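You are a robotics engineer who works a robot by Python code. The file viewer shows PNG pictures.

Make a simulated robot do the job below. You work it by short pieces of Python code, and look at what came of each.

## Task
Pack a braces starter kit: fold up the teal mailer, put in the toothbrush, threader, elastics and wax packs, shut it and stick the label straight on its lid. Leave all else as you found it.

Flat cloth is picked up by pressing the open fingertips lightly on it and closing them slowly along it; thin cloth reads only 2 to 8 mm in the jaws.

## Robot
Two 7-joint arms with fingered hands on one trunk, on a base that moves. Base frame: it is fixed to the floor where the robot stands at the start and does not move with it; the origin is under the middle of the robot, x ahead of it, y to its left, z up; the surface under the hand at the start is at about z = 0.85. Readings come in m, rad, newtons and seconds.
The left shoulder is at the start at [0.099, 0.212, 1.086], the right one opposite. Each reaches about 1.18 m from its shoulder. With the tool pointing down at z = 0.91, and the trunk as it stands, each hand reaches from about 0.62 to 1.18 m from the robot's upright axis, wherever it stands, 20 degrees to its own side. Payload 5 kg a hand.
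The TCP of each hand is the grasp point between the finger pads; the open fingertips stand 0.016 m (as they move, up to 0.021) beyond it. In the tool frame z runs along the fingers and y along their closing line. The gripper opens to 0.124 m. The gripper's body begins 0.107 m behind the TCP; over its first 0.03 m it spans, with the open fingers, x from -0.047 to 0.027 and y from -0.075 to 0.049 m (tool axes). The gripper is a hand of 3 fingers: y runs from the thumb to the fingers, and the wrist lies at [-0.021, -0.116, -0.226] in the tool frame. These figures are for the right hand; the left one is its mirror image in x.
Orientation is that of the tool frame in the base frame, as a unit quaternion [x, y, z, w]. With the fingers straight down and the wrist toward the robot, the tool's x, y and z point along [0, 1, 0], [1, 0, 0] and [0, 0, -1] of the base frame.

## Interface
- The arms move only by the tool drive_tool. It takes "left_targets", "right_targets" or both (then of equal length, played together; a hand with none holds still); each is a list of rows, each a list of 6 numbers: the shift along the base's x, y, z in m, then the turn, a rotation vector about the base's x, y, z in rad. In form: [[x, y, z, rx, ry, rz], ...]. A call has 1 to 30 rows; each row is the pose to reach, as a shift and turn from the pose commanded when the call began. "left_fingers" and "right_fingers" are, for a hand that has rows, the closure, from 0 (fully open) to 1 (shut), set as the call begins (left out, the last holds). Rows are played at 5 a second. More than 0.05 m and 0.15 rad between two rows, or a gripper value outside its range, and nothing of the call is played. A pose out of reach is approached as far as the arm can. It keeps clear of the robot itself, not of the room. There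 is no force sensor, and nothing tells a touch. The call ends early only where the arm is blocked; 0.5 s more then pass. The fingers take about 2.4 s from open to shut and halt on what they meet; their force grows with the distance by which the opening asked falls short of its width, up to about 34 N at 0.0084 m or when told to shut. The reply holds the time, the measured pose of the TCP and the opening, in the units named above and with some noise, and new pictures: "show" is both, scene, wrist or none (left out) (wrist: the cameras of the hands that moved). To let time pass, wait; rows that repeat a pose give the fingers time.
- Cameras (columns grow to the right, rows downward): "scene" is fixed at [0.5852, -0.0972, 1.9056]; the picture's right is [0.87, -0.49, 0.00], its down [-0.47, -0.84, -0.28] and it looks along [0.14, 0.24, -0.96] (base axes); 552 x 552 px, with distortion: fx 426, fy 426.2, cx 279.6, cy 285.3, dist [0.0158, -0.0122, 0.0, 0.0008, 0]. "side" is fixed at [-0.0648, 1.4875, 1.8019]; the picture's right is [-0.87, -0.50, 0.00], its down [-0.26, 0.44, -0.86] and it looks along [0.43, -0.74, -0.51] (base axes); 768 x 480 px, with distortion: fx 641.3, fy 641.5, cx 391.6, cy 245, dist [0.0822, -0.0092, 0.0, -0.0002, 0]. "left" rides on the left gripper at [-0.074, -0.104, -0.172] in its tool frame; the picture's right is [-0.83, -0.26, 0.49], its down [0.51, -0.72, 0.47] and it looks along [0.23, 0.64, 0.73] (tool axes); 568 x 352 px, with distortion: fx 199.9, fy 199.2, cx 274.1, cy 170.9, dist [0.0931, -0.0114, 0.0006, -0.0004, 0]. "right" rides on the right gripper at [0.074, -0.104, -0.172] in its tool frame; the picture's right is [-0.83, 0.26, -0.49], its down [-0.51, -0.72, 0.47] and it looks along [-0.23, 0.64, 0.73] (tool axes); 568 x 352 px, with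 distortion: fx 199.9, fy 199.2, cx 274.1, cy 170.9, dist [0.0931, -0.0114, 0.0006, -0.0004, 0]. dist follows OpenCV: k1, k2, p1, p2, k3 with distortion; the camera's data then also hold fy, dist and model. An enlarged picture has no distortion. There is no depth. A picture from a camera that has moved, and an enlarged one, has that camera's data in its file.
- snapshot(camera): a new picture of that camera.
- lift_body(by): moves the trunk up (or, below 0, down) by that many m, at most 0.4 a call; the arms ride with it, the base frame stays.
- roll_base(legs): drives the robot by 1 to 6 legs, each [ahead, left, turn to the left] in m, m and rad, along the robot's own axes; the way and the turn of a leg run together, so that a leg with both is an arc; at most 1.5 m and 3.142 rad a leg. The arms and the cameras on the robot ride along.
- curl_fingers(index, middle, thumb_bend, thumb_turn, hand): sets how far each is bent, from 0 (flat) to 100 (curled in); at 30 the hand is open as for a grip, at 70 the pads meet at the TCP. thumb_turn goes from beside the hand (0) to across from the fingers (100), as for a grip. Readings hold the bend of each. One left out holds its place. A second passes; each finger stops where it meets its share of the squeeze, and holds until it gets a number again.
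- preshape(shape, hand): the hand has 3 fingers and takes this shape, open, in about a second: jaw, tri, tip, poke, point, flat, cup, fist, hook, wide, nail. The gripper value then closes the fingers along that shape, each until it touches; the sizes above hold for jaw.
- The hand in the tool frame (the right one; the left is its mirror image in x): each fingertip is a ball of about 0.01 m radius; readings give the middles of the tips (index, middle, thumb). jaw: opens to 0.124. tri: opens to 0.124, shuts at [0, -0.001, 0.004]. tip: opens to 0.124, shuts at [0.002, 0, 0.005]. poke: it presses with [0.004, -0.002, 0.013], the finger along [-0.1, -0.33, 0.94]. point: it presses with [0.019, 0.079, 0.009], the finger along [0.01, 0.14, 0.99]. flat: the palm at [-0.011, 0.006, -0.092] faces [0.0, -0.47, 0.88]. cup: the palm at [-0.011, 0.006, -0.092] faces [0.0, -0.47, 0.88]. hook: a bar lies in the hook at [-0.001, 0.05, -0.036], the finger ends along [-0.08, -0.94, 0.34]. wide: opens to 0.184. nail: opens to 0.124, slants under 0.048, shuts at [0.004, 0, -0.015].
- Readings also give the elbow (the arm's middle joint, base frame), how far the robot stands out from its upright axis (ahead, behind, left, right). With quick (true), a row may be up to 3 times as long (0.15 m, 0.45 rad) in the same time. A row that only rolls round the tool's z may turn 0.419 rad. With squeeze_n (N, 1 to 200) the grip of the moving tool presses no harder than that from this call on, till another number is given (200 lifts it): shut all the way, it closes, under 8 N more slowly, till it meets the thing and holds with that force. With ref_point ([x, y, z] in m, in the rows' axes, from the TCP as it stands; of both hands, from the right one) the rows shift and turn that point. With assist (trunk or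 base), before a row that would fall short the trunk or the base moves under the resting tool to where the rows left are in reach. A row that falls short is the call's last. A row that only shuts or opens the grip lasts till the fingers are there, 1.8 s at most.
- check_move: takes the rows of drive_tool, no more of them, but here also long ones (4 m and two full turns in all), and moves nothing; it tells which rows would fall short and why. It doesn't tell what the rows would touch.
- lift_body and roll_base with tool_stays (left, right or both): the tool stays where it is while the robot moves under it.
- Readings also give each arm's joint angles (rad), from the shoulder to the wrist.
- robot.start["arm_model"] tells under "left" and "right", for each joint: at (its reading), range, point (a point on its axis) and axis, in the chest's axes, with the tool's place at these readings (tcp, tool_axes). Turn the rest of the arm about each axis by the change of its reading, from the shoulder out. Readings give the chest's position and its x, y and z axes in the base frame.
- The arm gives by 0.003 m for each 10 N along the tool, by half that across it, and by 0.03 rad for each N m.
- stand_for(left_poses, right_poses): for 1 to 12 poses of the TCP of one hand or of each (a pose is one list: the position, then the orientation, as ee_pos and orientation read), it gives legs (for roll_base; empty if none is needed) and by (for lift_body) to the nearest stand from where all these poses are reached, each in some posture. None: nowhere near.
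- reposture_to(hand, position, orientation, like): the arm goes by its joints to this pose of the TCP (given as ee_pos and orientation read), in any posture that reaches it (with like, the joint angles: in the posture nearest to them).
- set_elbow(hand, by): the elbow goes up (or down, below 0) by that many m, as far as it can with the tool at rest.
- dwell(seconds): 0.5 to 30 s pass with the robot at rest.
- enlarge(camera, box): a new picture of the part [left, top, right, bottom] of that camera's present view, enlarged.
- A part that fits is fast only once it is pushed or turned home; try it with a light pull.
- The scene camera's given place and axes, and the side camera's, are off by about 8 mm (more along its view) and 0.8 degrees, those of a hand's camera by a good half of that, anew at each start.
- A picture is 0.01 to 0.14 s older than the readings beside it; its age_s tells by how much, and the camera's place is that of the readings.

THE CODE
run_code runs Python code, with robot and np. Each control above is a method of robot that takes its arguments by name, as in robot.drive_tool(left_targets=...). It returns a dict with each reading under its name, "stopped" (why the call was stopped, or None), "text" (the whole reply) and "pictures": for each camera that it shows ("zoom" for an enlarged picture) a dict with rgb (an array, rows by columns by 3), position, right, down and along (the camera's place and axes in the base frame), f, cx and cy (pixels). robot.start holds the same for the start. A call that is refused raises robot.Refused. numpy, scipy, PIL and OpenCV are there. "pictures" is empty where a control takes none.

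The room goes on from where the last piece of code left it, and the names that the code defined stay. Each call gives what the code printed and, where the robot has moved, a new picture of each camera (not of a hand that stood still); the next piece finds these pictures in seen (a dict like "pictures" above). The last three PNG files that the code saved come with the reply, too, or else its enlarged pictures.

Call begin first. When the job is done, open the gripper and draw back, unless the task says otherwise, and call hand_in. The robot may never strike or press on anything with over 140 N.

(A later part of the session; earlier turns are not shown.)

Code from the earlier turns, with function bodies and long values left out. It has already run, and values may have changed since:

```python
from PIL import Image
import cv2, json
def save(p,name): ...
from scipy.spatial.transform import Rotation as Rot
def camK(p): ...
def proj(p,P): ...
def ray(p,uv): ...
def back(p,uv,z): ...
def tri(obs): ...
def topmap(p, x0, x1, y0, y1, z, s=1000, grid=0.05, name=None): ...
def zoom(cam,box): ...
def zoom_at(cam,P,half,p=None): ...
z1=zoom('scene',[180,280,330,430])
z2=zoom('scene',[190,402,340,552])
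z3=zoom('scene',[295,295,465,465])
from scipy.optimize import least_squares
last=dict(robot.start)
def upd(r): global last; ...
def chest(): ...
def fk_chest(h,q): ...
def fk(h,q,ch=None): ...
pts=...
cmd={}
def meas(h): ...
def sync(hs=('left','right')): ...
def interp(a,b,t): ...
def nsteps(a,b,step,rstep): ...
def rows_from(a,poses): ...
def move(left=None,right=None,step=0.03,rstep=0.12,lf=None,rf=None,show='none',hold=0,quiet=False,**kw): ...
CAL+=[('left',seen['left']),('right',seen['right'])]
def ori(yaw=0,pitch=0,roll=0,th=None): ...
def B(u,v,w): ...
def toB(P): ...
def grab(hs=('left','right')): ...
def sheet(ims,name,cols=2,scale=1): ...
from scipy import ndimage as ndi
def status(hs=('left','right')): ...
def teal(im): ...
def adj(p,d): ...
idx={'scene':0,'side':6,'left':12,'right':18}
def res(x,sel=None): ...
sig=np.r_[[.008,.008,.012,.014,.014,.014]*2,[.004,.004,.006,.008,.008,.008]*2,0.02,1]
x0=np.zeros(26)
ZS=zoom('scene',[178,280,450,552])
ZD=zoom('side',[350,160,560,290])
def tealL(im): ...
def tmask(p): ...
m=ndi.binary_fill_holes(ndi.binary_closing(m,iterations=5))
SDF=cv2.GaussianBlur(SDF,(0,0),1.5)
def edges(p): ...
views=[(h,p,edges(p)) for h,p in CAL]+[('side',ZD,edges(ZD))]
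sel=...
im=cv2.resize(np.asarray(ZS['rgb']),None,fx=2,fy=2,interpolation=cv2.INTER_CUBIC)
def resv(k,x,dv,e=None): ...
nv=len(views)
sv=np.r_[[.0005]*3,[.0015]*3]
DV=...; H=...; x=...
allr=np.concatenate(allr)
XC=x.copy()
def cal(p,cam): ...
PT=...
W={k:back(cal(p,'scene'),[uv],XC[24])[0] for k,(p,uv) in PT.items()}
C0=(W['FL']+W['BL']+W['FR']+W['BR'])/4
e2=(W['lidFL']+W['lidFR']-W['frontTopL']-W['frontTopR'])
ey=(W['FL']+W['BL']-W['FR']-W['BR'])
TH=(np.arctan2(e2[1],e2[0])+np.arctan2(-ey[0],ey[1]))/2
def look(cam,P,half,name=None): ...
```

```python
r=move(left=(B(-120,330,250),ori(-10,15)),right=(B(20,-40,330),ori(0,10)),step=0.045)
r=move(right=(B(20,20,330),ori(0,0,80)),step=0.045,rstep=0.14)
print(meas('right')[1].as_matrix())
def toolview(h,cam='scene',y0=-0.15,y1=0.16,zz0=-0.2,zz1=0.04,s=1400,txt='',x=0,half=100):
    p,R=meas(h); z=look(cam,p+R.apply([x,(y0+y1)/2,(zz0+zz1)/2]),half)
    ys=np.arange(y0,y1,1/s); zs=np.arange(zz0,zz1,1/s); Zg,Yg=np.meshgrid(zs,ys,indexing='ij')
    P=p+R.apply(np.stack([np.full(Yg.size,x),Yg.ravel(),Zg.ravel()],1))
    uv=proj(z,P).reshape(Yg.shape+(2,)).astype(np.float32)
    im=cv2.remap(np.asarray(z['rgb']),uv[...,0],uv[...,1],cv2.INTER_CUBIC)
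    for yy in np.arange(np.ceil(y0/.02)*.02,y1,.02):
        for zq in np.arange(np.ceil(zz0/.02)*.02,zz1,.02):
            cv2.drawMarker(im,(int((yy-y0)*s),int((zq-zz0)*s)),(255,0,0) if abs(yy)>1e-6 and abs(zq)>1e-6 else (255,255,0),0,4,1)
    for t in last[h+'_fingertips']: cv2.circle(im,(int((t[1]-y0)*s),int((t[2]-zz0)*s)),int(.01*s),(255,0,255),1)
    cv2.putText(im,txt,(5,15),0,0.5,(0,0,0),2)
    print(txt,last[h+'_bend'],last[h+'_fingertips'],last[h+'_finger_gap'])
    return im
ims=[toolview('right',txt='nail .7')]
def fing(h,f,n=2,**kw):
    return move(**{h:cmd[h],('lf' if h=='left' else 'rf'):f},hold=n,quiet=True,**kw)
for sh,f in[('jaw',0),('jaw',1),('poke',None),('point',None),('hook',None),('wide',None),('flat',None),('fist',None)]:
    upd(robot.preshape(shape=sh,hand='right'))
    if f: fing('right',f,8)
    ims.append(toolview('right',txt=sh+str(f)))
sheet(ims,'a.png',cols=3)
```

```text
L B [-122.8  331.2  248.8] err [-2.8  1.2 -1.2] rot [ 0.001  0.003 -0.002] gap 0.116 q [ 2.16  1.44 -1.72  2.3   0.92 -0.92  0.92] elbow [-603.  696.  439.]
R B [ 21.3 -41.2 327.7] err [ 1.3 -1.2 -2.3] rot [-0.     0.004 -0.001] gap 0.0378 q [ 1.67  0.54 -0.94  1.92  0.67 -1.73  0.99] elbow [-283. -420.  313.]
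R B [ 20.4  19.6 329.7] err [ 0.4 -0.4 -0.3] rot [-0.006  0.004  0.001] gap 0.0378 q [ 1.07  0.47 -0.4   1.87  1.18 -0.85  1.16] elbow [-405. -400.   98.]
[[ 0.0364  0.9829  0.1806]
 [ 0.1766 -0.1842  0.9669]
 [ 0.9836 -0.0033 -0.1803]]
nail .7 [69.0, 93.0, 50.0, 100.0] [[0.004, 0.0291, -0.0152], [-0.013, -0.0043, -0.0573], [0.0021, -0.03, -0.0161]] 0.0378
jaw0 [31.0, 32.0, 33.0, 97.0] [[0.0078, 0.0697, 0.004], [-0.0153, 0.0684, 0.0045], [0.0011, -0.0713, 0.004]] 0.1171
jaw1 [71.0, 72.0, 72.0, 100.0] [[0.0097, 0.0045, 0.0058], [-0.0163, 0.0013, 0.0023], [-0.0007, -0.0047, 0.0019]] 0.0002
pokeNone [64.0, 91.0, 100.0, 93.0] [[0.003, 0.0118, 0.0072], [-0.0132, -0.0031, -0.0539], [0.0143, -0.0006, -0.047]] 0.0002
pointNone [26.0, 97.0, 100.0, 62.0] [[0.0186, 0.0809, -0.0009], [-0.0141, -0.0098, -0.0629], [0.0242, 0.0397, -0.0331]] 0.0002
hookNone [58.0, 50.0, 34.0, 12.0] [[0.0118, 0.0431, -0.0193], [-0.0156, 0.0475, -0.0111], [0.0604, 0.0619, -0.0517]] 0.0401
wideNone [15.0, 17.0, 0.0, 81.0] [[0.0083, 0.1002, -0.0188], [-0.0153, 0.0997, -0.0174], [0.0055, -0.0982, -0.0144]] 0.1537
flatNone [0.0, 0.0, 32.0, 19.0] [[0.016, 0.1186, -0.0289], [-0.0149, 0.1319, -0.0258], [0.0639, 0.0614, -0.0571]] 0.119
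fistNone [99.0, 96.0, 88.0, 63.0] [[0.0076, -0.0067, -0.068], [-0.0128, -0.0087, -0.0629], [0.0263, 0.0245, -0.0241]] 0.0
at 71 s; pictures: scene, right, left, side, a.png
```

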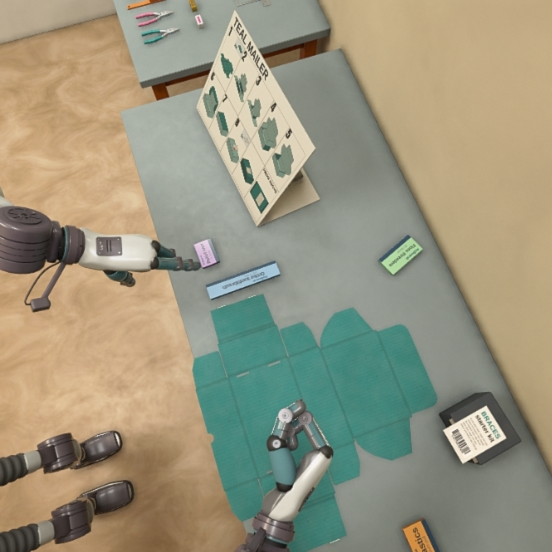

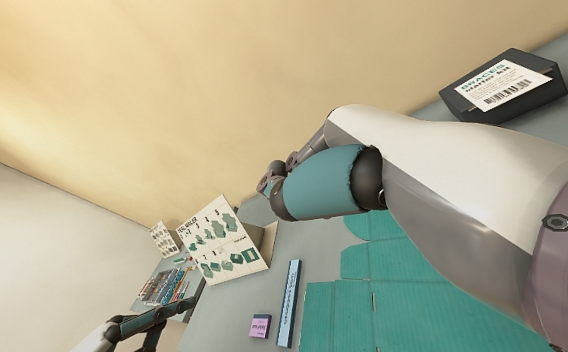

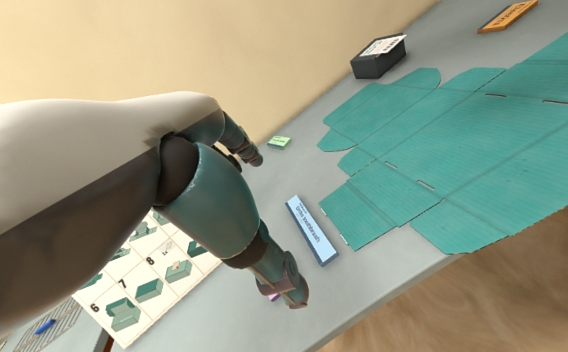

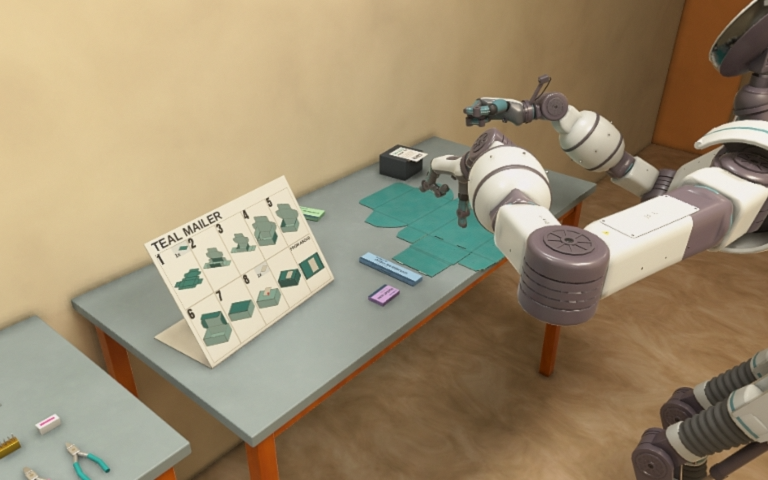

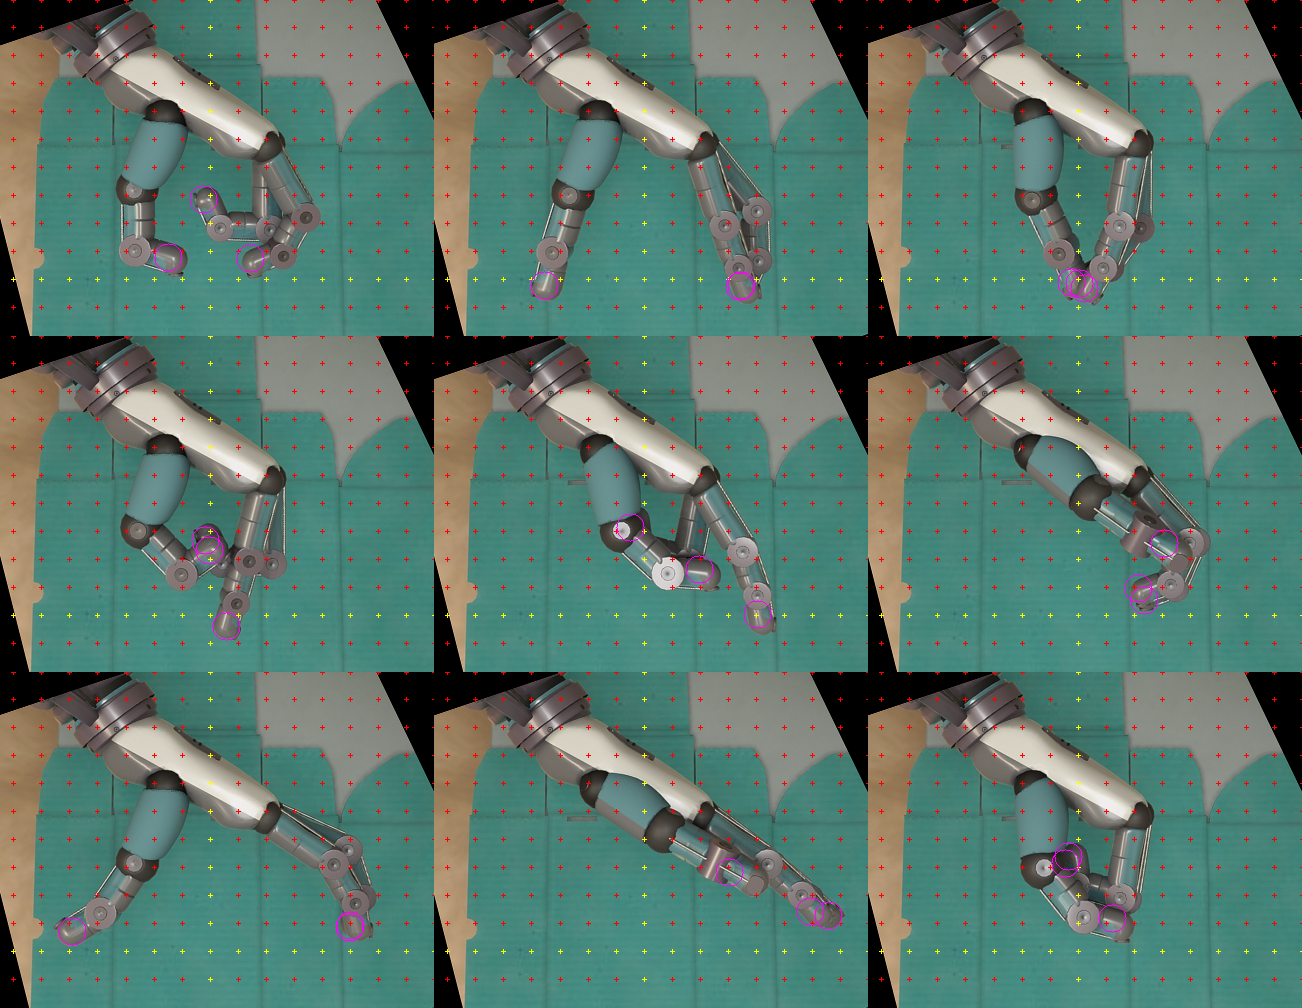

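```python
def tipT(h,i): return np.array(last[h+'_fingertips'][i],float)
def tipB(h,i):
    p,R=meas(h); return toB(p+R.apply(tipT(h,i)))
def at(t,uvw,R): return (B(*uvw)-R.apply(t),R)
def shape(h,s,f=None,wait=1.0):
    upd(robot.preshape(shape=s,hand=h))
    if f is not None: fing(h,f,8)
    upd(robot.dwell(seconds=wait))
def tips(h): print(h,'tips',[np.round(tipB(h,i),1).tolist() for i in range(3)],'bend',last[h+'_bend'])
upd(robot.preshape(shape='nail',hand='right')); fing('right',0.7,10)
upd(robot.curl_fingers(index=0,middle=0,hand='right')); upd(robot.dwell(seconds=1.5))
shape('left','poke',wait=1.5)
im1=toolview('right',txt='hook',y0=-0.1,y1=0.16,zz0=-0.14,zz1=0.02,s=3000,half=60)
Image.fromarray(im1).save('a.png')
print(last['left_fingertips'],last['left_bend'])
TP={'left':tipT('left',0)}
r=move(right=[(B(-60,-100,300),ori(0,20,20)),(B(-170,-100,150),ori(10,20))],step=0.045,rstep=0.14)
RL=ori(-50,20)
r=move(left=[at(TP['left'],(10,90,150),RL),at(TP['left'],(10,80,30),RL)],step=0.04)
for w in(18,15,14,13,12,11,10):
    r=move(left=at(TP['left'],(10,80,w),RL),quiet=True,hold=2); print(w,np.round(tipB('left',0),1),np.round(toB(meas('left')[0])-toB(cmd['left'][0]),1),tipT('left',0),last['left_bend'])
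```

```text
hook [0.0, 0.0, 38.0, 100.0] [[0.0155, 0.1186, -0.031], [-0.0148, 0.1305, -0.0239], [0.0032, -0.0288, -0.0164]] 0.1344
[[-0.0041, 0.0009, 0.0043], [0.0133, -0.0037, -0.0577], [-0.0095, -0.0036, -0.0497]] [71.0, 93.0, 100.0, 100.0]
R B [-170.3 -102.8  149.3] err [-0.3 -2.8 -0.7] rot [-0.001 -0.006  0.   ] gap 0.1344 q [ 1.03  0.88 -0.84  2.49  0.27 -1.44  1.03] elbow [-485. -556.  173.]
L B [14.2 84.1 32.1] err [ 2.5 -0.3 -1.6] rot [ 0.002 -0.001  0.004] gap 0.0 q [ 1.85  0.83 -1.86  1.75  1.07 -0.23  0.37] elbow [-354.  555.  367.]
18 [11.2 80.9 15.8] [ 1.2  0.9 -2.2] [-0.0041  0.0009  0.0043] [71.0, 93.0, 100.0, 100.0]
15 [10.6 80.6 13. ] [ 0.6  0.6 -2. ] [-0.0041  0.0009  0.0043] [71.0, 93.0, 100.0, 100.0]
14 [ 9.4 80.3 12.7] [-0.7  0.3 -1.3] [-0.0041  0.0009  0.0043] [71.0, 93.0, 100.0, 100.0]
13 [11.6 80.  10.9] [ 1.6  0.  -2.1] [-0.0041  0.0009  0.0043] [71.0, 93.0, 100.0, 100.0]
12 [ 9.8 80.  10.2] [-0.2  0.  -1.8] [-0.0041  0.0009  0.0043] [71.0, 93.0, 100.0, 100.0]
11 [ 9.5 80.2  9.7] [-0.6  0.2 -1.3] [-0.0041  0.0009  0.0043] [71.0, 93.0, 100.0, 100.0]
10 [11.3 80.7 11.6] [1.3 0.7 1.6] [-0.0041  0.0009  0.0043] [71.0, 93.0, 100.0, 100.0]
at 95 s; pictures: scene, right, left, side, a.png
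```

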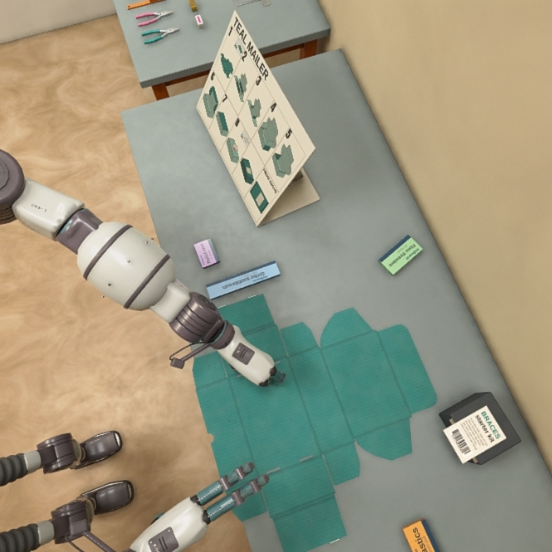

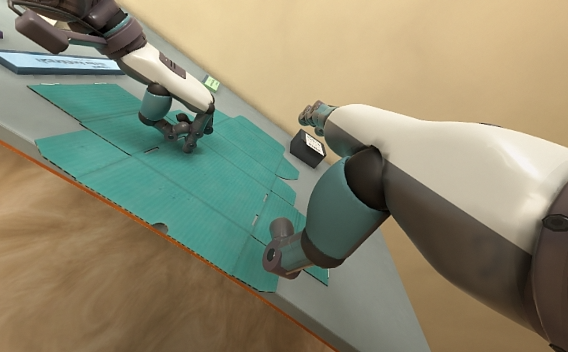

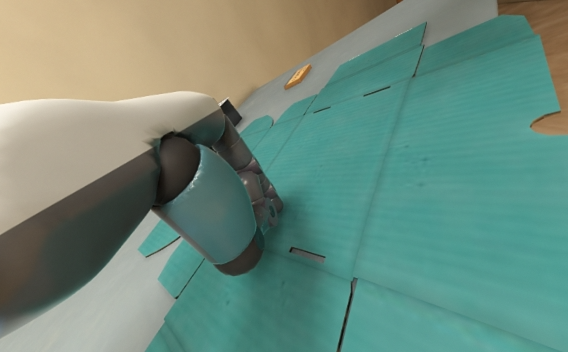

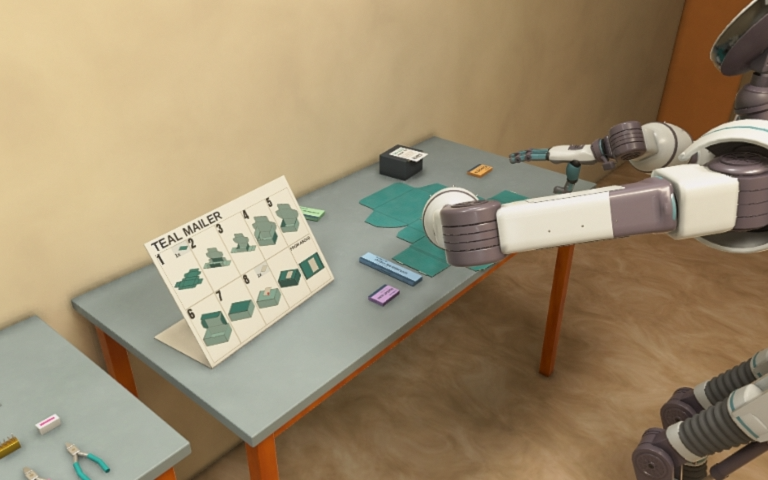

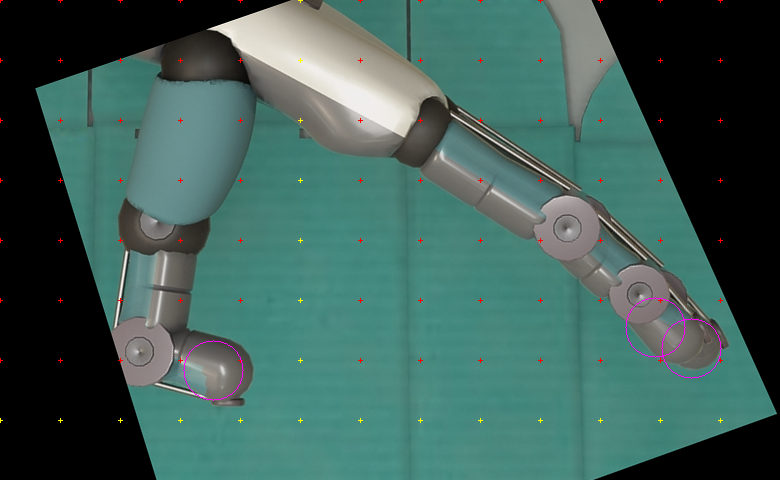

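```python
def avg(h,i=None,n=4):
    o=[]
    for k in range(n):
        upd(robot.dwell(seconds=0.5)); o.append(toB(meas(h)[0]) if i is None else tipB(h,i))
    return np.mean(o,0)
for w in(10,8.5,7):
    r=move(left=at(TP['left'],(10,80,w),RL),quiet=True,hold=1); print(w,np.round(avg('left',0),1),tipT('left',0),last['left_bend'])
TH_R=tipT('right',2); print(TH_R,last['right_bend'])
RR=ori(0,20)
r=move(right=[at(TH_R,(-190,-50,60),RR),at(TH_R,(-185,-50,-16),RR)],step=0.03)
tips('right'); 
za=look('left',B(-160,-50,0),60,'a.png')
```

```text
10 [11.7 80.4 12.5] [-0.0038  0.0014  0.0039] [71.0, 93.0, 100.0, 100.0]
8.5 [11.9 80.3 12. ] [-0.0038  0.0014  0.0039] [71.0, 93.0, 100.0, 100.0]
7 [10.2 79.8 10.9] [-0.006   0.0009  0.0046] [71.0, 93.0, 100.0, 100.0]
[ 0.0032 -0.0288 -0.0164] [0.0, 0.0, 37.0, 100.0]
R B [-152.3  -54.6  -22.4] err [ 0.  -1.4 -0.8] rot [-0.004  0.001 -0.001] gap 0.1344 q [ 0.87  0.69 -1.06  2.24 -0.18 -1.41  1.21] elbow [-504. -481.   85.]
right tips [[-51.4, -38.9, 47.2], [-37.9, -69.2, 44.7], [-185.0, -51.3, -16.8]] bend [0.0, 0.0, 37.0, 100.0]
at 105 s; pictures: scene, right, side, a.png
```

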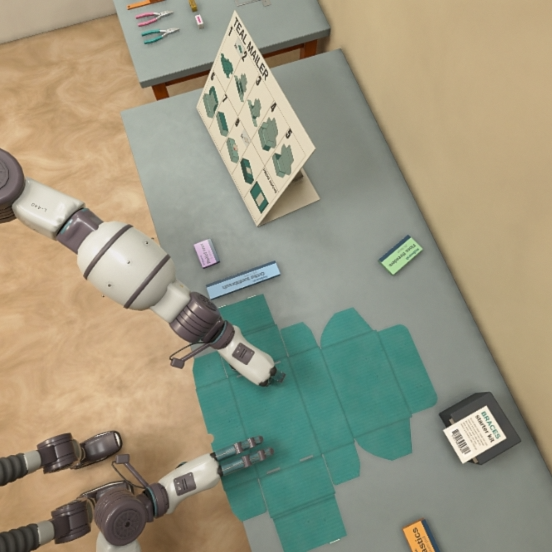

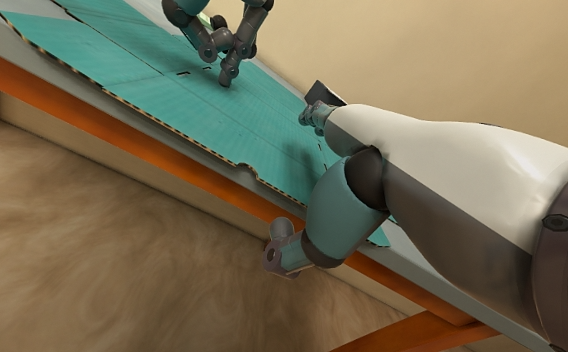

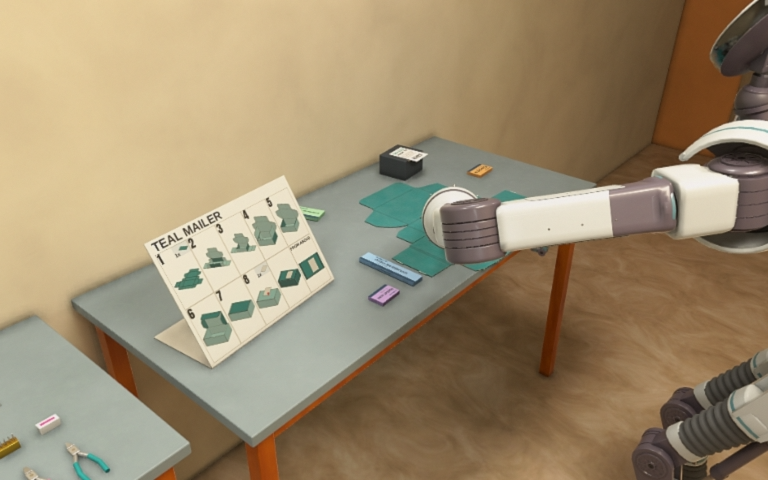

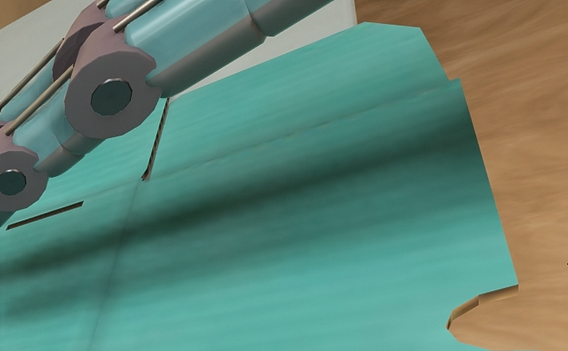

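```python
r=move(left=at(TP['left'],(10,80,8.5),RL),quiet=True)
# panels: name:(parent, hinge point(u,v), outward dir(u,v), polygon)
PAN={'base':(None,None,None,[(-78.3,-118.3),(78.3,-118.3),(78.3,118.3),(-78.3,118.3)]),
'front':('base',(-78.3,0),(-1,0),[(-78.3,-118),(-159.3,-118),(-159.3,-10),(-156,-8),(-149.5,0),(-156,8),(-159.3,10),(-159.3,118),(-78.3,118)]),
'back':('base',(78.3,0),(1,0),[(78.3,-116),(161.3,-116),(161.3,116),(78.3,116)]),
'lid':('back',(161.3,0),(1,0),[(161.3,-110.3),(308.6,-110.3),(308.6,110.3),(161.3,110.3)]),
'tuck':('lid',(308.6,0),(1,0),[(308.6,-105),(366,-105),(378,-99),(384.5,-86),(384.5,86),(378,99),(366,105),(308.6,105)])}
for s,n in((1,'L'),(-1,'R')):
    M=lambda L:[(u,s*v) for u,v in L]
    PAN['ef'+n]=('front',(0,s*116),(0,s),M([(-82,116),(-83,189.7),(-142.4,189.7),(-154,166),(-157,116)]))
    PAN['eb'+n]=('back',(0,s*116),(0,s),M([(82,116),(83,189.3),(142,189.3),(155,163),(158,116)]))
    PAN['side'+n]=('base',(0,s*118.3),(0,s),M([(-77.4,118.3),(-77.4,203.5),(77.4,203.5),(77.4,118.3)]))
    PAN['top'+n]=('side'+n,(0,s*203.5),(0,s),M([(-73.4,203.5),(-73.4,211.5),(73.4,211.5),(73.4,203.5)]))
    PAN['in'+n]=('top'+n,(0,s*211.5),(0,s),M([(-73.4,211.5),(-70.2,292),(-53,292),(-53,294.6),(-28,294.6),(-28,292),(28,292),(28,294.6),(53,294.6),(53,292),(70.2,292),(73.4,211.5)]))
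    PAN['dust'+n]=('lid',(0,s*110.3),(0,s),M([(163,110.3),(172,135),(195,163),(225.7,184),(276.3,183),(301.6,110.3)]))
ANG={k:0. for k in PAN}
HW=1.5
def panT(k,A):
    par,hp,d,poly=PAN[k]
    if par is None: return np.eye(4)
    ax=np.cross([d[0],d[1],0],[0,0,1.]); R=Rot.from_rotvec(ax*np.radians(A.get(k,0))).as_matrix()
    p=np.array([hp[0],hp[1],HW]); T=np.eye(4); T[:3,:3]=R; T[:3,3]=p-R@p
    return panT(par,A)@T
def panP(k,uvw,A=None):
    T=panT(k,ANG if A is None else A); return np.asarray(uvw,float)@T[:3,:3].T+T[:3,3]
def Bw(P):
    P=np.asarray(P,float); c,s=np.cos(TH),np.sin(TH)
    return C0+np.stack([c*P[...,0]-s*P[...,1],s*P[...,0]+c*P[...,1],P[...,2]],-1)/1000
def overlay(p,A=None,only=None,scale=1,col=(255,0,0)):
    im=np.asarray(p['rgb']).astype(np.uint8).copy()
    if scale!=1: im=cv2.resize(im,None,fx=scale,fy=scale,interpolation=cv2.INTER_CUBIC)
    for k in (only or PAN):
        poly=np.array([(u,v,HW) for u,v in PAN[k][3]]); Q=[]
        for a,b in zip(poly,np.roll(poly,-1,0)):
            n=max(1,int(np.linalg.norm(b-a)/5)); Q+=[a+(b-a)*j/n for j in range(n)]
        uv=(proj(p,Bw(panP(k,np.array(Q),A)))+.5)*scale-.5
        for a in uv:
            if abs(a).max()<5000: cv2.circle(im,(int(a[0]*16),int(a[1]*16)),12,col,-1,cv2.LINE_AA,4)
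    return im
def fitang(p,k,flatpt,px,lo=-20,hi=200):
    best=[]
    for a in np.arange(lo,hi,0.5):
        A=dict(ANG);A[k]=a; best.append((np.linalg.norm(proj(p,Bw(panP(k,[flatpt[0],flatpt[1],HW],A)))-px),a))
    return min(best)
def snap(cam): return cal(robot.snapshot(camera=cam)['pictures'][cam],cam)
def fw(th,r,v=-50,off=12):
    t=np.radians(th); return (-78.3-r*np.cos(t)-off*np.sin(t),v,1.5+r*np.sin(t)-off*np.cos(t))
r=move(right=[at(TH_R,(-156,-50,-16),RR)]+[at(TH_R,fw(th,rr),RR) for th,rr in[(0,77),(8,74),(16,70),(25,67),(35,66),(45,65)]],step=0.012)
A=dict(ANG,front=45); p1=overlay(snap('right'),A,['front','efL','efR'])
r=move(right=[at(TH_R,fw(th,rr),RR) for th,rr in[(35,66),(25,67),(16,70),(8,74),(0,77)]],step=0.012,hold=3)
p2=snap('right'); sheet([p1,overlay(p2,dict(ANG,front=20),['front','efL','efR'])],'a.png',cols=1,scale=1.6)
```

```text
R B [-99.9 -53.9  32.4] err [ 0.1 -0.7 -1. ] rot [-0.003 -0.001 -0.001] gap 0.1377 q [ 0.99  0.66 -1.    2.2  -0.04 -1.44  1.14] elbow [-462. -469.  100.]
R B [-125.6  -52.1   -3.6] err [-3.   1.1 12.5] rot [0.003 0.002 0.001] gap 0.1252 q [ 0.92  0.67 -1.03  2.2  -0.12 -1.41  1.18] elbow [-488. -471.   92.]
at 109 s; pictures: scene, right, side, a.png
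```

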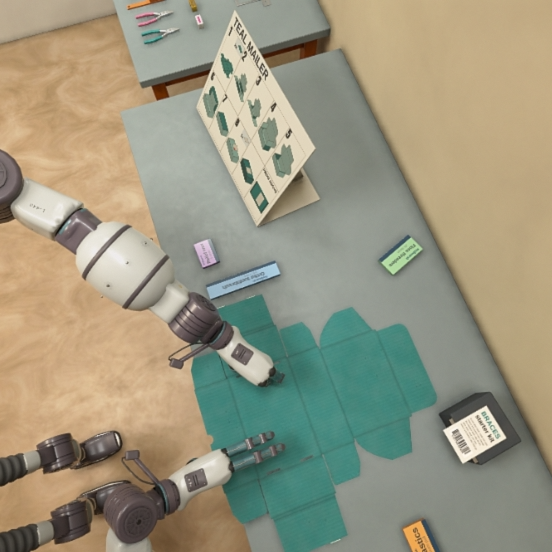

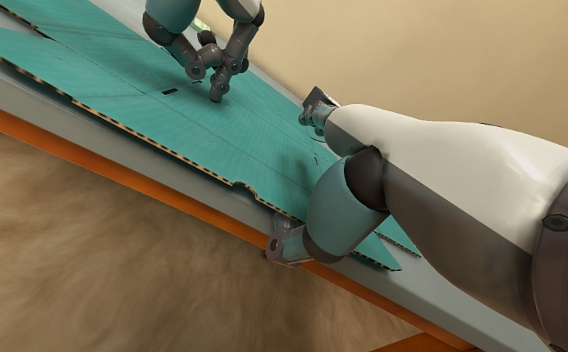

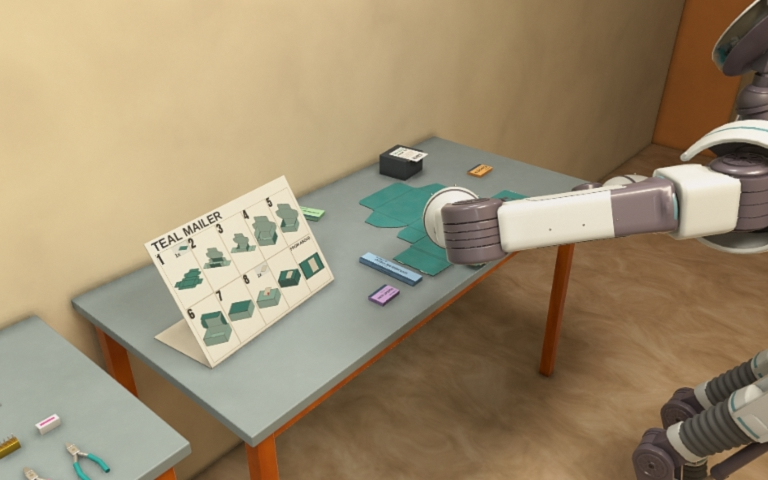

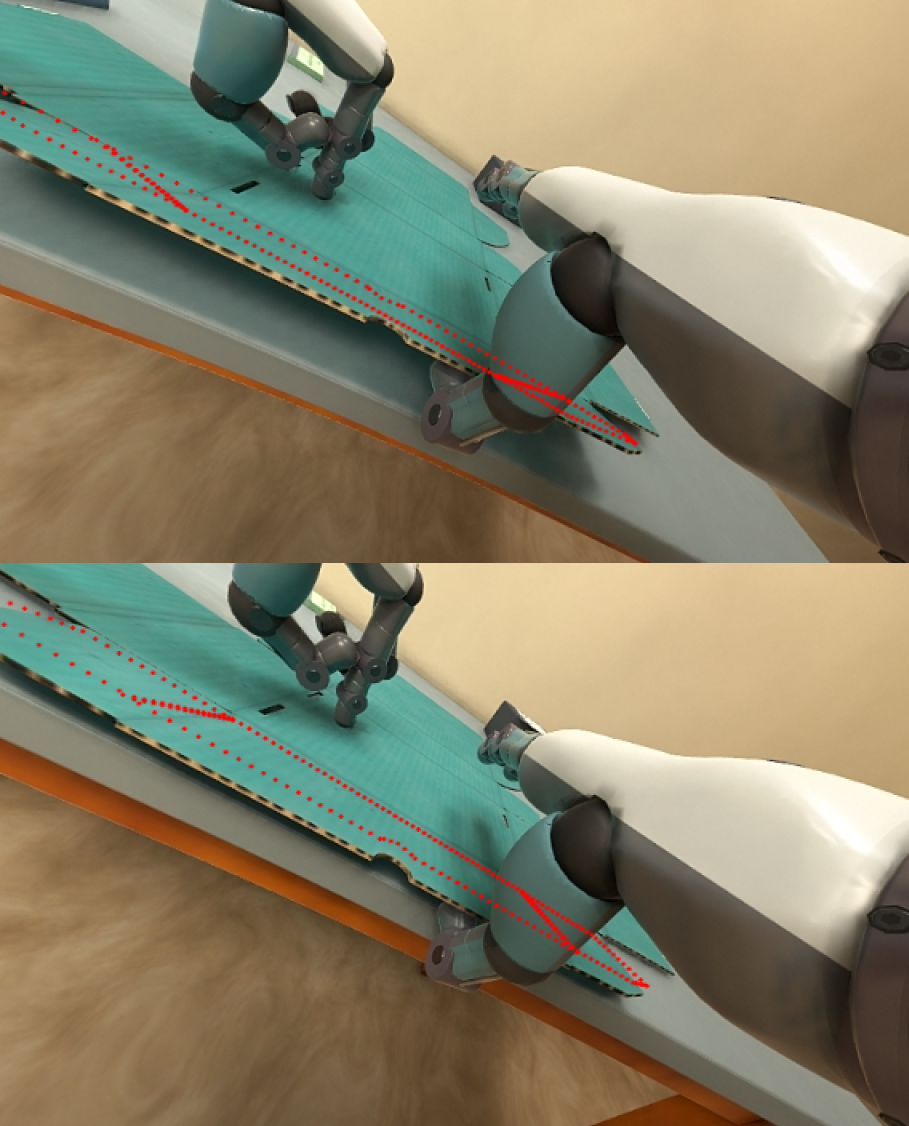

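```python
tips('right'); print(last['right_fingertips'])
r=move(right=[at(TH_R,(-158,-50,2),RR),at(TH_R,(-200,-50,4),RR)],step=0.012)
tips('right'); tips('left'); print(last['right_fingertips'],last['left_fingertips'])
zs=look('scene',B(0,0,0),130); Image.fromarray(overlay(zs,scale=2)).save('a.png')
Image.fromarray(overlay(snap('right'),scale=2)).save('b.png')
```

```text
right tips [[-24.6, -36.6, 65.9], [-11.0, -66.9, 63.2], [-150.7, -50.2, 8.0]] bend [0.0, 0.0, 41.0, 100.0]
[[0.0155, 0.1186, -0.031], [-0.0148, 0.1305, -0.0239], [0.0019, -0.0197, -0.0194]]
R B [-167.1  -54.3   -3.4] err [ 0.2 -1.1 -1.8] rot [-0.    -0.001  0.001] gap 0.1343 q [ 0.87  0.7  -1.05  2.3  -0.18 -1.46  1.2 ] elbow [-503. -483.   83.]
right tips [[-66.3, -38.7, 66.4], [-52.7, -69.0, 63.8], [-200.4, -51.4, 3.1]] bend [0.0, 0.0, 37.0, 100.0]
left tips [[13.2, 77.8, 8.8], [7.7, 110.4, 65.0], [-8.3, 94.2, 58.2]] bend [69.0, 93.0, 100.0, 100.0]
[[0.0155, 0.1186, -0.031], [-0.0148, 0.1305, -0.0239], [0.0029, -0.029, -0.0175]] [[-0.0036, 0.004, 0.0048], [0.0133, -0.0037, -0.0577], [-0.0094, -0.0041, -0.0506]]
at 111 s; pictures: scene, right, side, a.png, b.png
```

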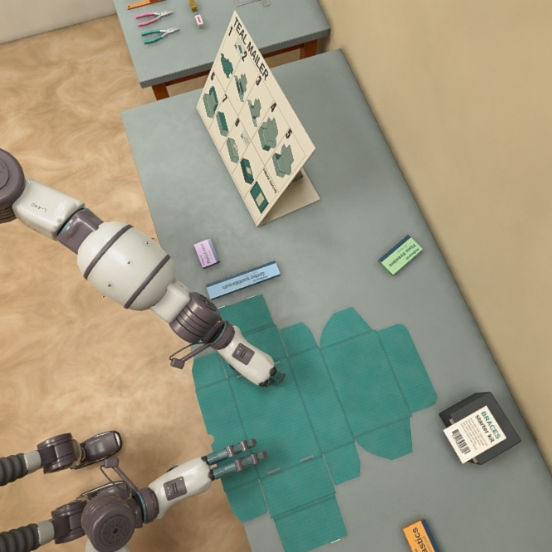

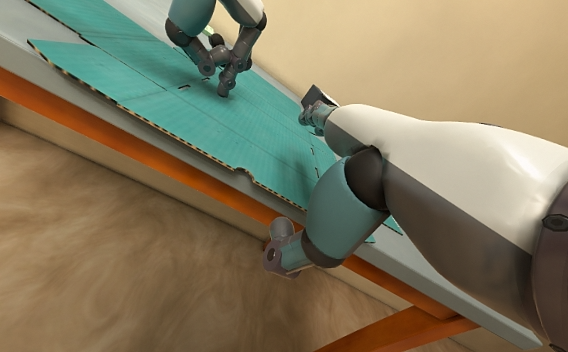

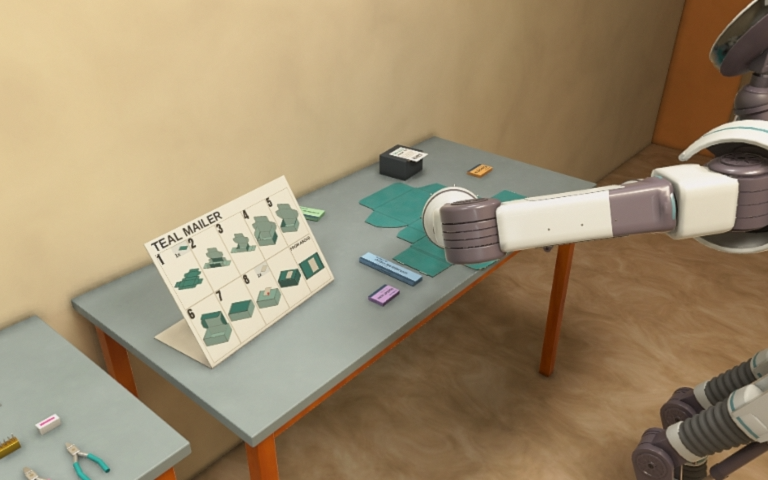

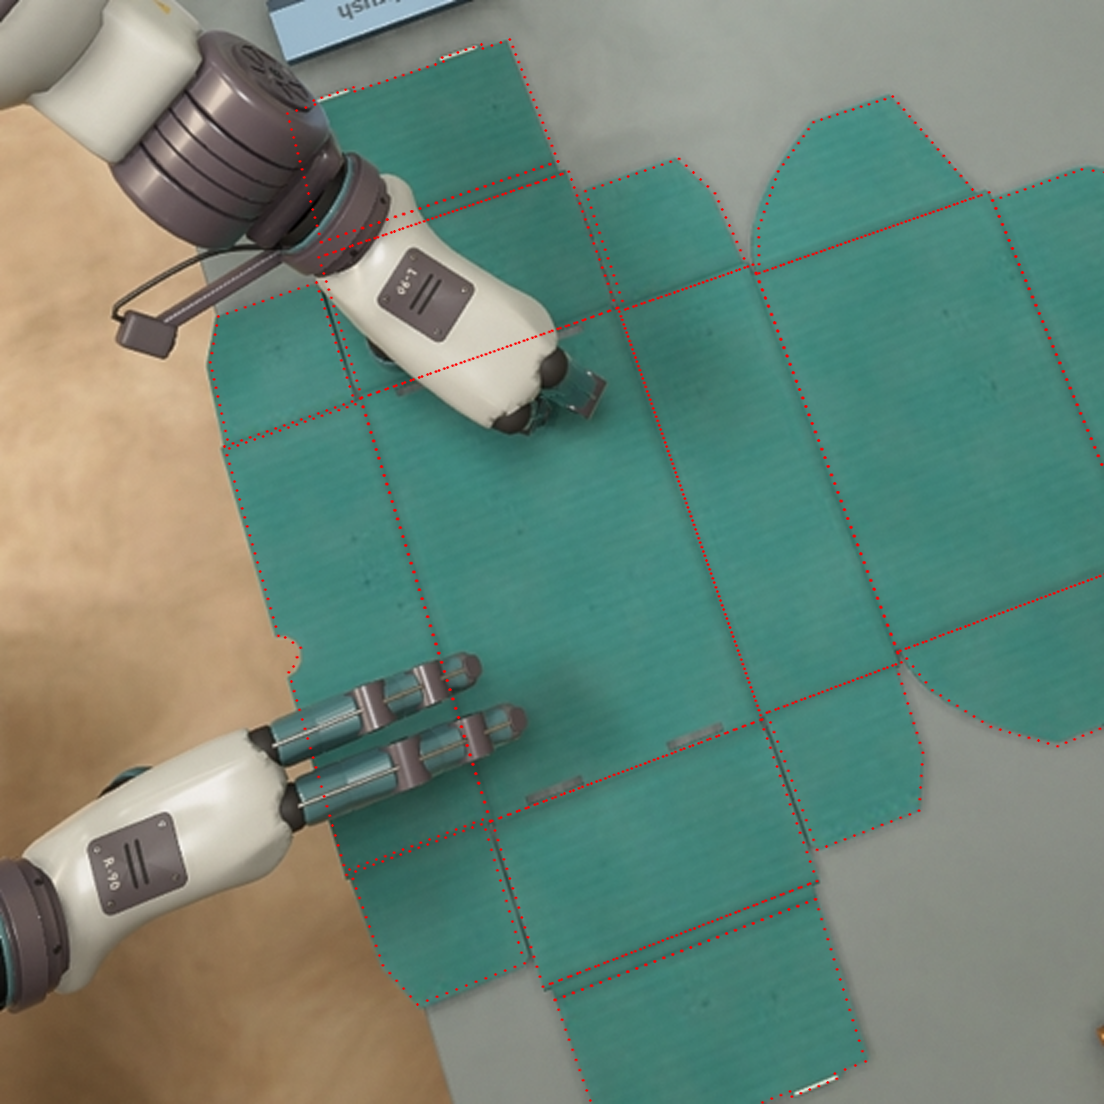

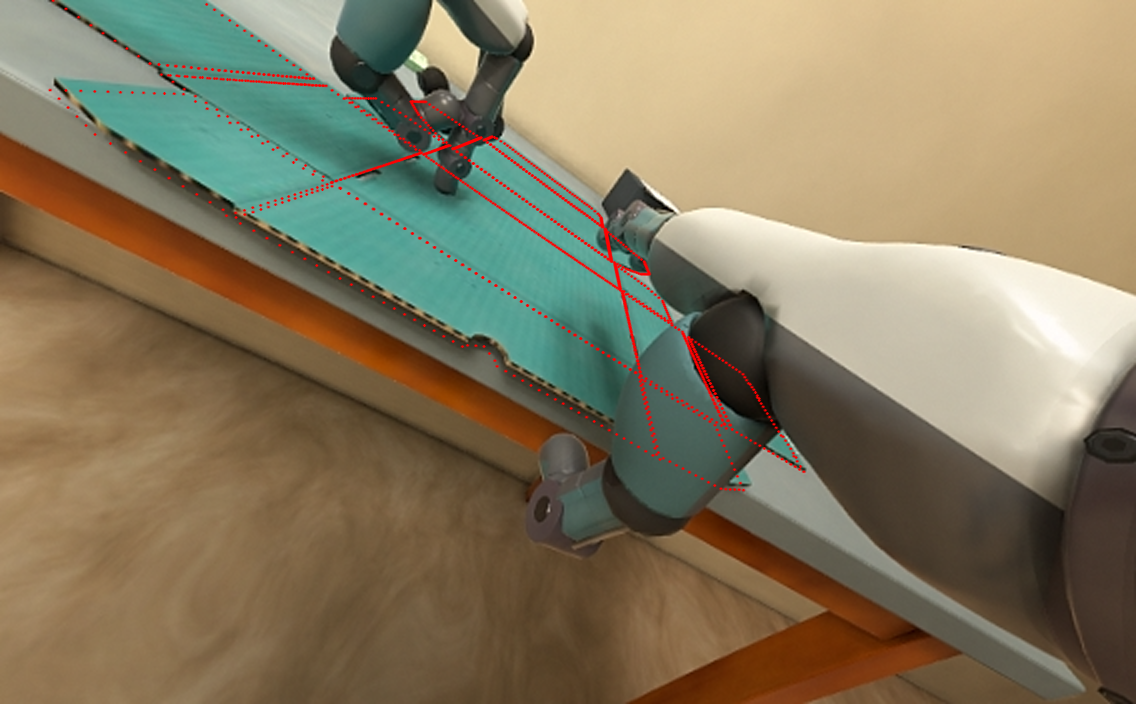

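```python
r=move(left=at(TP['left'],(10,80,70),RL),step=0.02)
shape('left','jaw',0.35)
print(last['left_fingertips'],last['left_finger_gap'])
RL=ori(-90,0)
tl=np.mean(last['left_fingertips'],0); tl=np.array([0,0,tl[2]])
r=move(left=[at(tl,(-45,55,70),RL),at(tl,(-45,55,20),RL)],step=0.03); tips('left')
r=move(left=at(tl,(-45,55,8),RL),step=0.005,hold=1); tips('left')
r=move(right=[at(TH_R,(-190,-45,-16),RR),at(TH_R,(-156,-45,-16),RR)]+[at(TH_R,fw(th,rr,-45),RR) for th,rr in[(0,77),(8,75),(16,73),(25,71),(35,70),(45,69)]],step=0.012,hold=2)
tips('right');tips('left');print(last['right_fingertips'])
A=dict(ANG,front=45); sheet([overlay(snap('right'),A,['front','efL','efR','base'],scale=1.6),overlay(snap('left'),A,['front','efL','efR','base'],scale=1.6)],'a.png',cols=1)
```

```text
L B [10.6 86.1 71.6] err [-1.   1.7 -2.1] rot [ 0.004 -0.001  0.002] gap 0.0 q [ 1.94  0.85 -1.9   1.79  1.13 -0.25  0.37] elbow [-357.  558.  397.]
[[-0.009, 0.0497, 0.0045], [0.0148, 0.0498, 0.0044], [0.0, -0.0509, 0.0044]] 0.0819
L B [-44.4  55.3  21.8] err [ 0.6  0.3 -2.6] rot [-0.    -0.004 -0.002] gap 0.0819 q [ 1.91  0.65 -1.84  1.58  2.03 -0.78 -0.92] elbow [-301.  489.  383.]
left tips [[-53.5, 5.6, 17.2], [-29.7, 5.4, 17.4], [-44.3, 106.2, 17.4]] bend [44.0, 44.0, 44.0, 99.0]
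L B [-45.4  54.1  17.5] err [-0.4 -0.9  5.1] rot [-0.008 -0.003 -0.002] gap 0.0811 q [ 1.89  0.65 -1.83  1.58  2.02 -0.78 -0.93] elbow [-301.  491.  378.]
left tips [[-54.4, 4.8, 13.1], [-29.7, 4.2, 13.6], [-45.3, 104.9, 12.7]] bend [44.0, 44.0, 43.0, 99.0]
R B [-104.3  -49.2   33.3] err [-1.4 -1.  -2.9] rot [-0.002 -0.002 -0.001] gap 0.1365 q [ 0.99  0.65 -1.    2.21 -0.05 -1.46  1.14] elbow [-459. -461.   98.]
right tips [[-3.6, -33.2, 101.5], [10.0, -64.0, 100.7], [-140.2, -47.0, 37.9]] bend [0.0, 0.0, 36.0, 100.0]
left tips [[-53.8, 4.6, 13.0], [-29.2, 4.3, 13.4], [-44.9, 105.2, 12.9]] bend [44.0, 44.0, 43.0, 99.0]
[[0.0159, 0.118, -0.0294], [-0.0148, 0.1305, -0.0239], [0.0021, -0.0321, -0.0167]]
at 124 s; pictures: scene, right, left, side, a.png
```

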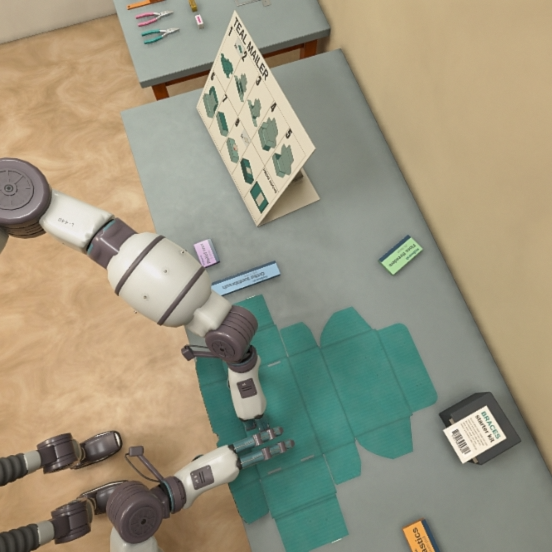

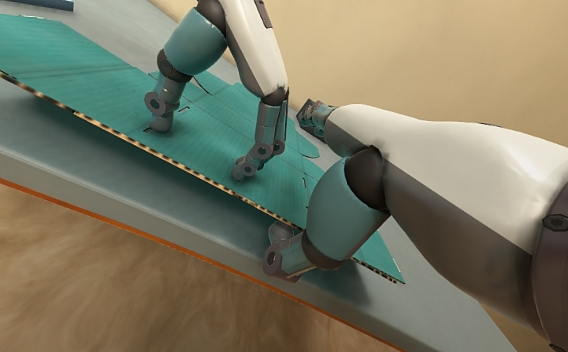

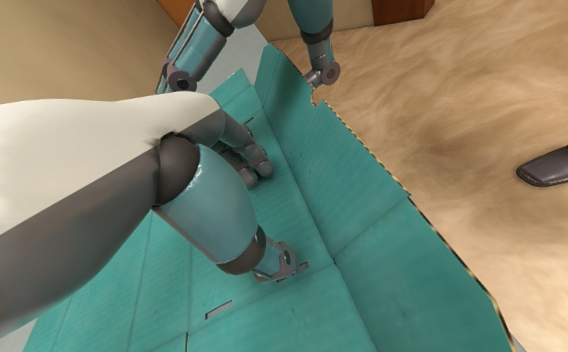

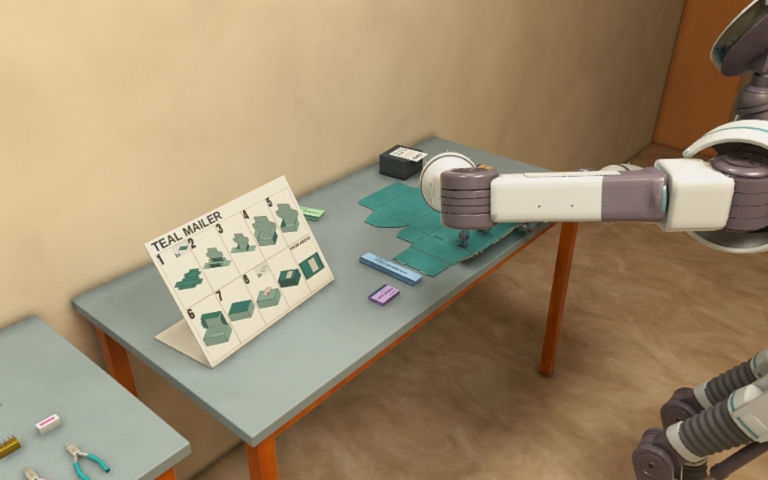

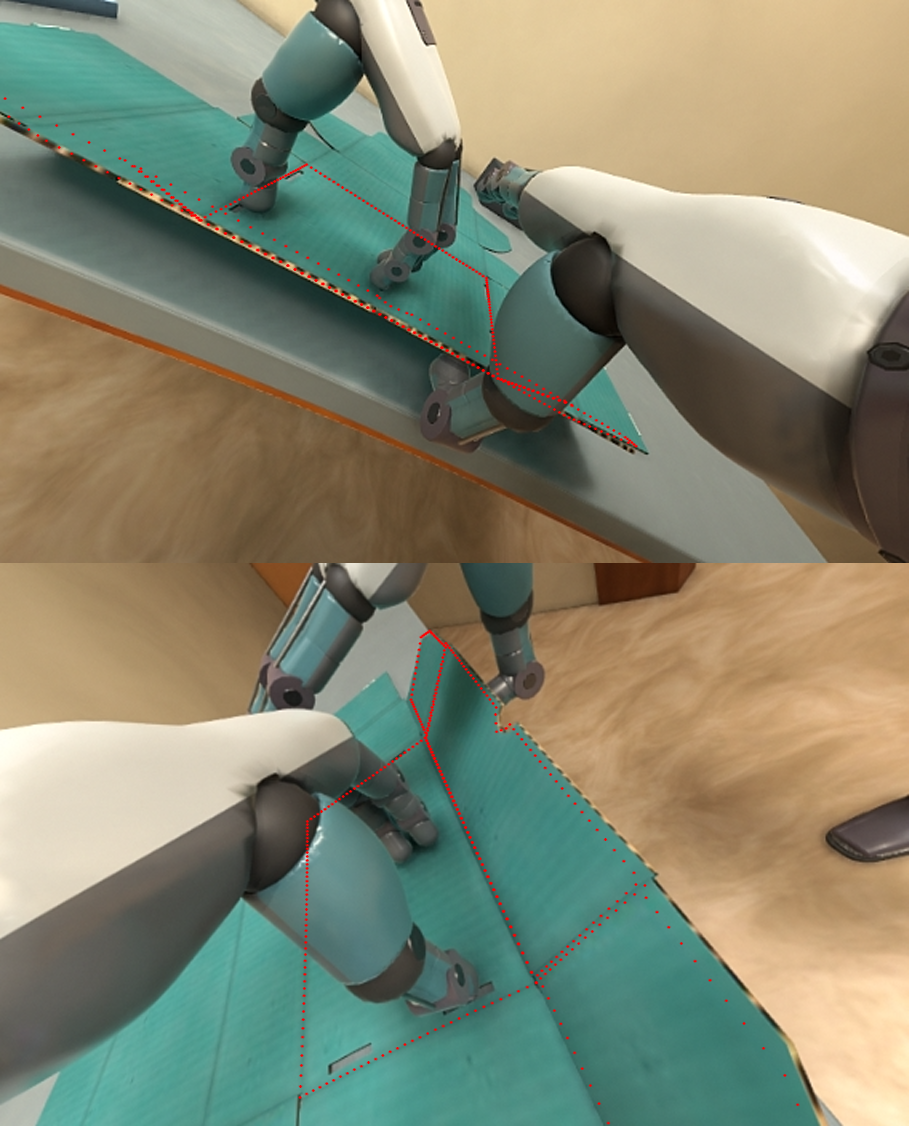

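```python
r=move(right=[at(TH_R,fw(th,68,-45),RR) for th in(55,65,75,85,92)],step=0.012,hold=2)
tips('right');print(last['right_fingertips'])
pa=overlay(snap('left'),dict(ANG,front=90),['front','efL','efR','base'],scale=1.6)
r=move(right=[at(TH_R,fw(th,68,-45),RR) for th in(80,65,50,35)],step=0.012,hold=2)
pb=snap('left')
sheet([pa,overlay(pb,dict(ANG,front=60),['front','efL','efR','base'],scale=1.6)],'a.png',cols=1)
```

```text
R B [-56.6 -48.7  62.9] err [-1.4 -0.5 -1.4] rot [-0.001  0.001 -0.002] gap 0.1376 q [ 1.07  0.62 -0.96  2.13  0.04 -1.44  1.08] elbow [-430. -452.  114.]
right tips [[44.3, -32.9, 130.8], [57.8, -63.7, 129.9], [-93.3, -47.0, 66.6]] bend [0.0, 0.0, 36.0, 100.0]
[[0.0159, 0.118, -0.0294], [-0.0148, 0.1305, -0.0239], [0.0016, -0.0332, -0.016]]
R B [-108.7  -48.8   22.7] err [-0.5 -0.6 -2.4] rot [-0.     0.002  0.001] gap 0.1341 q [ 0.97  0.65 -1.    2.2  -0.07 -1.44  1.14] elbow [-466. -466.   96.]
at 129 s; pictures: scene, right, side, a.png
```

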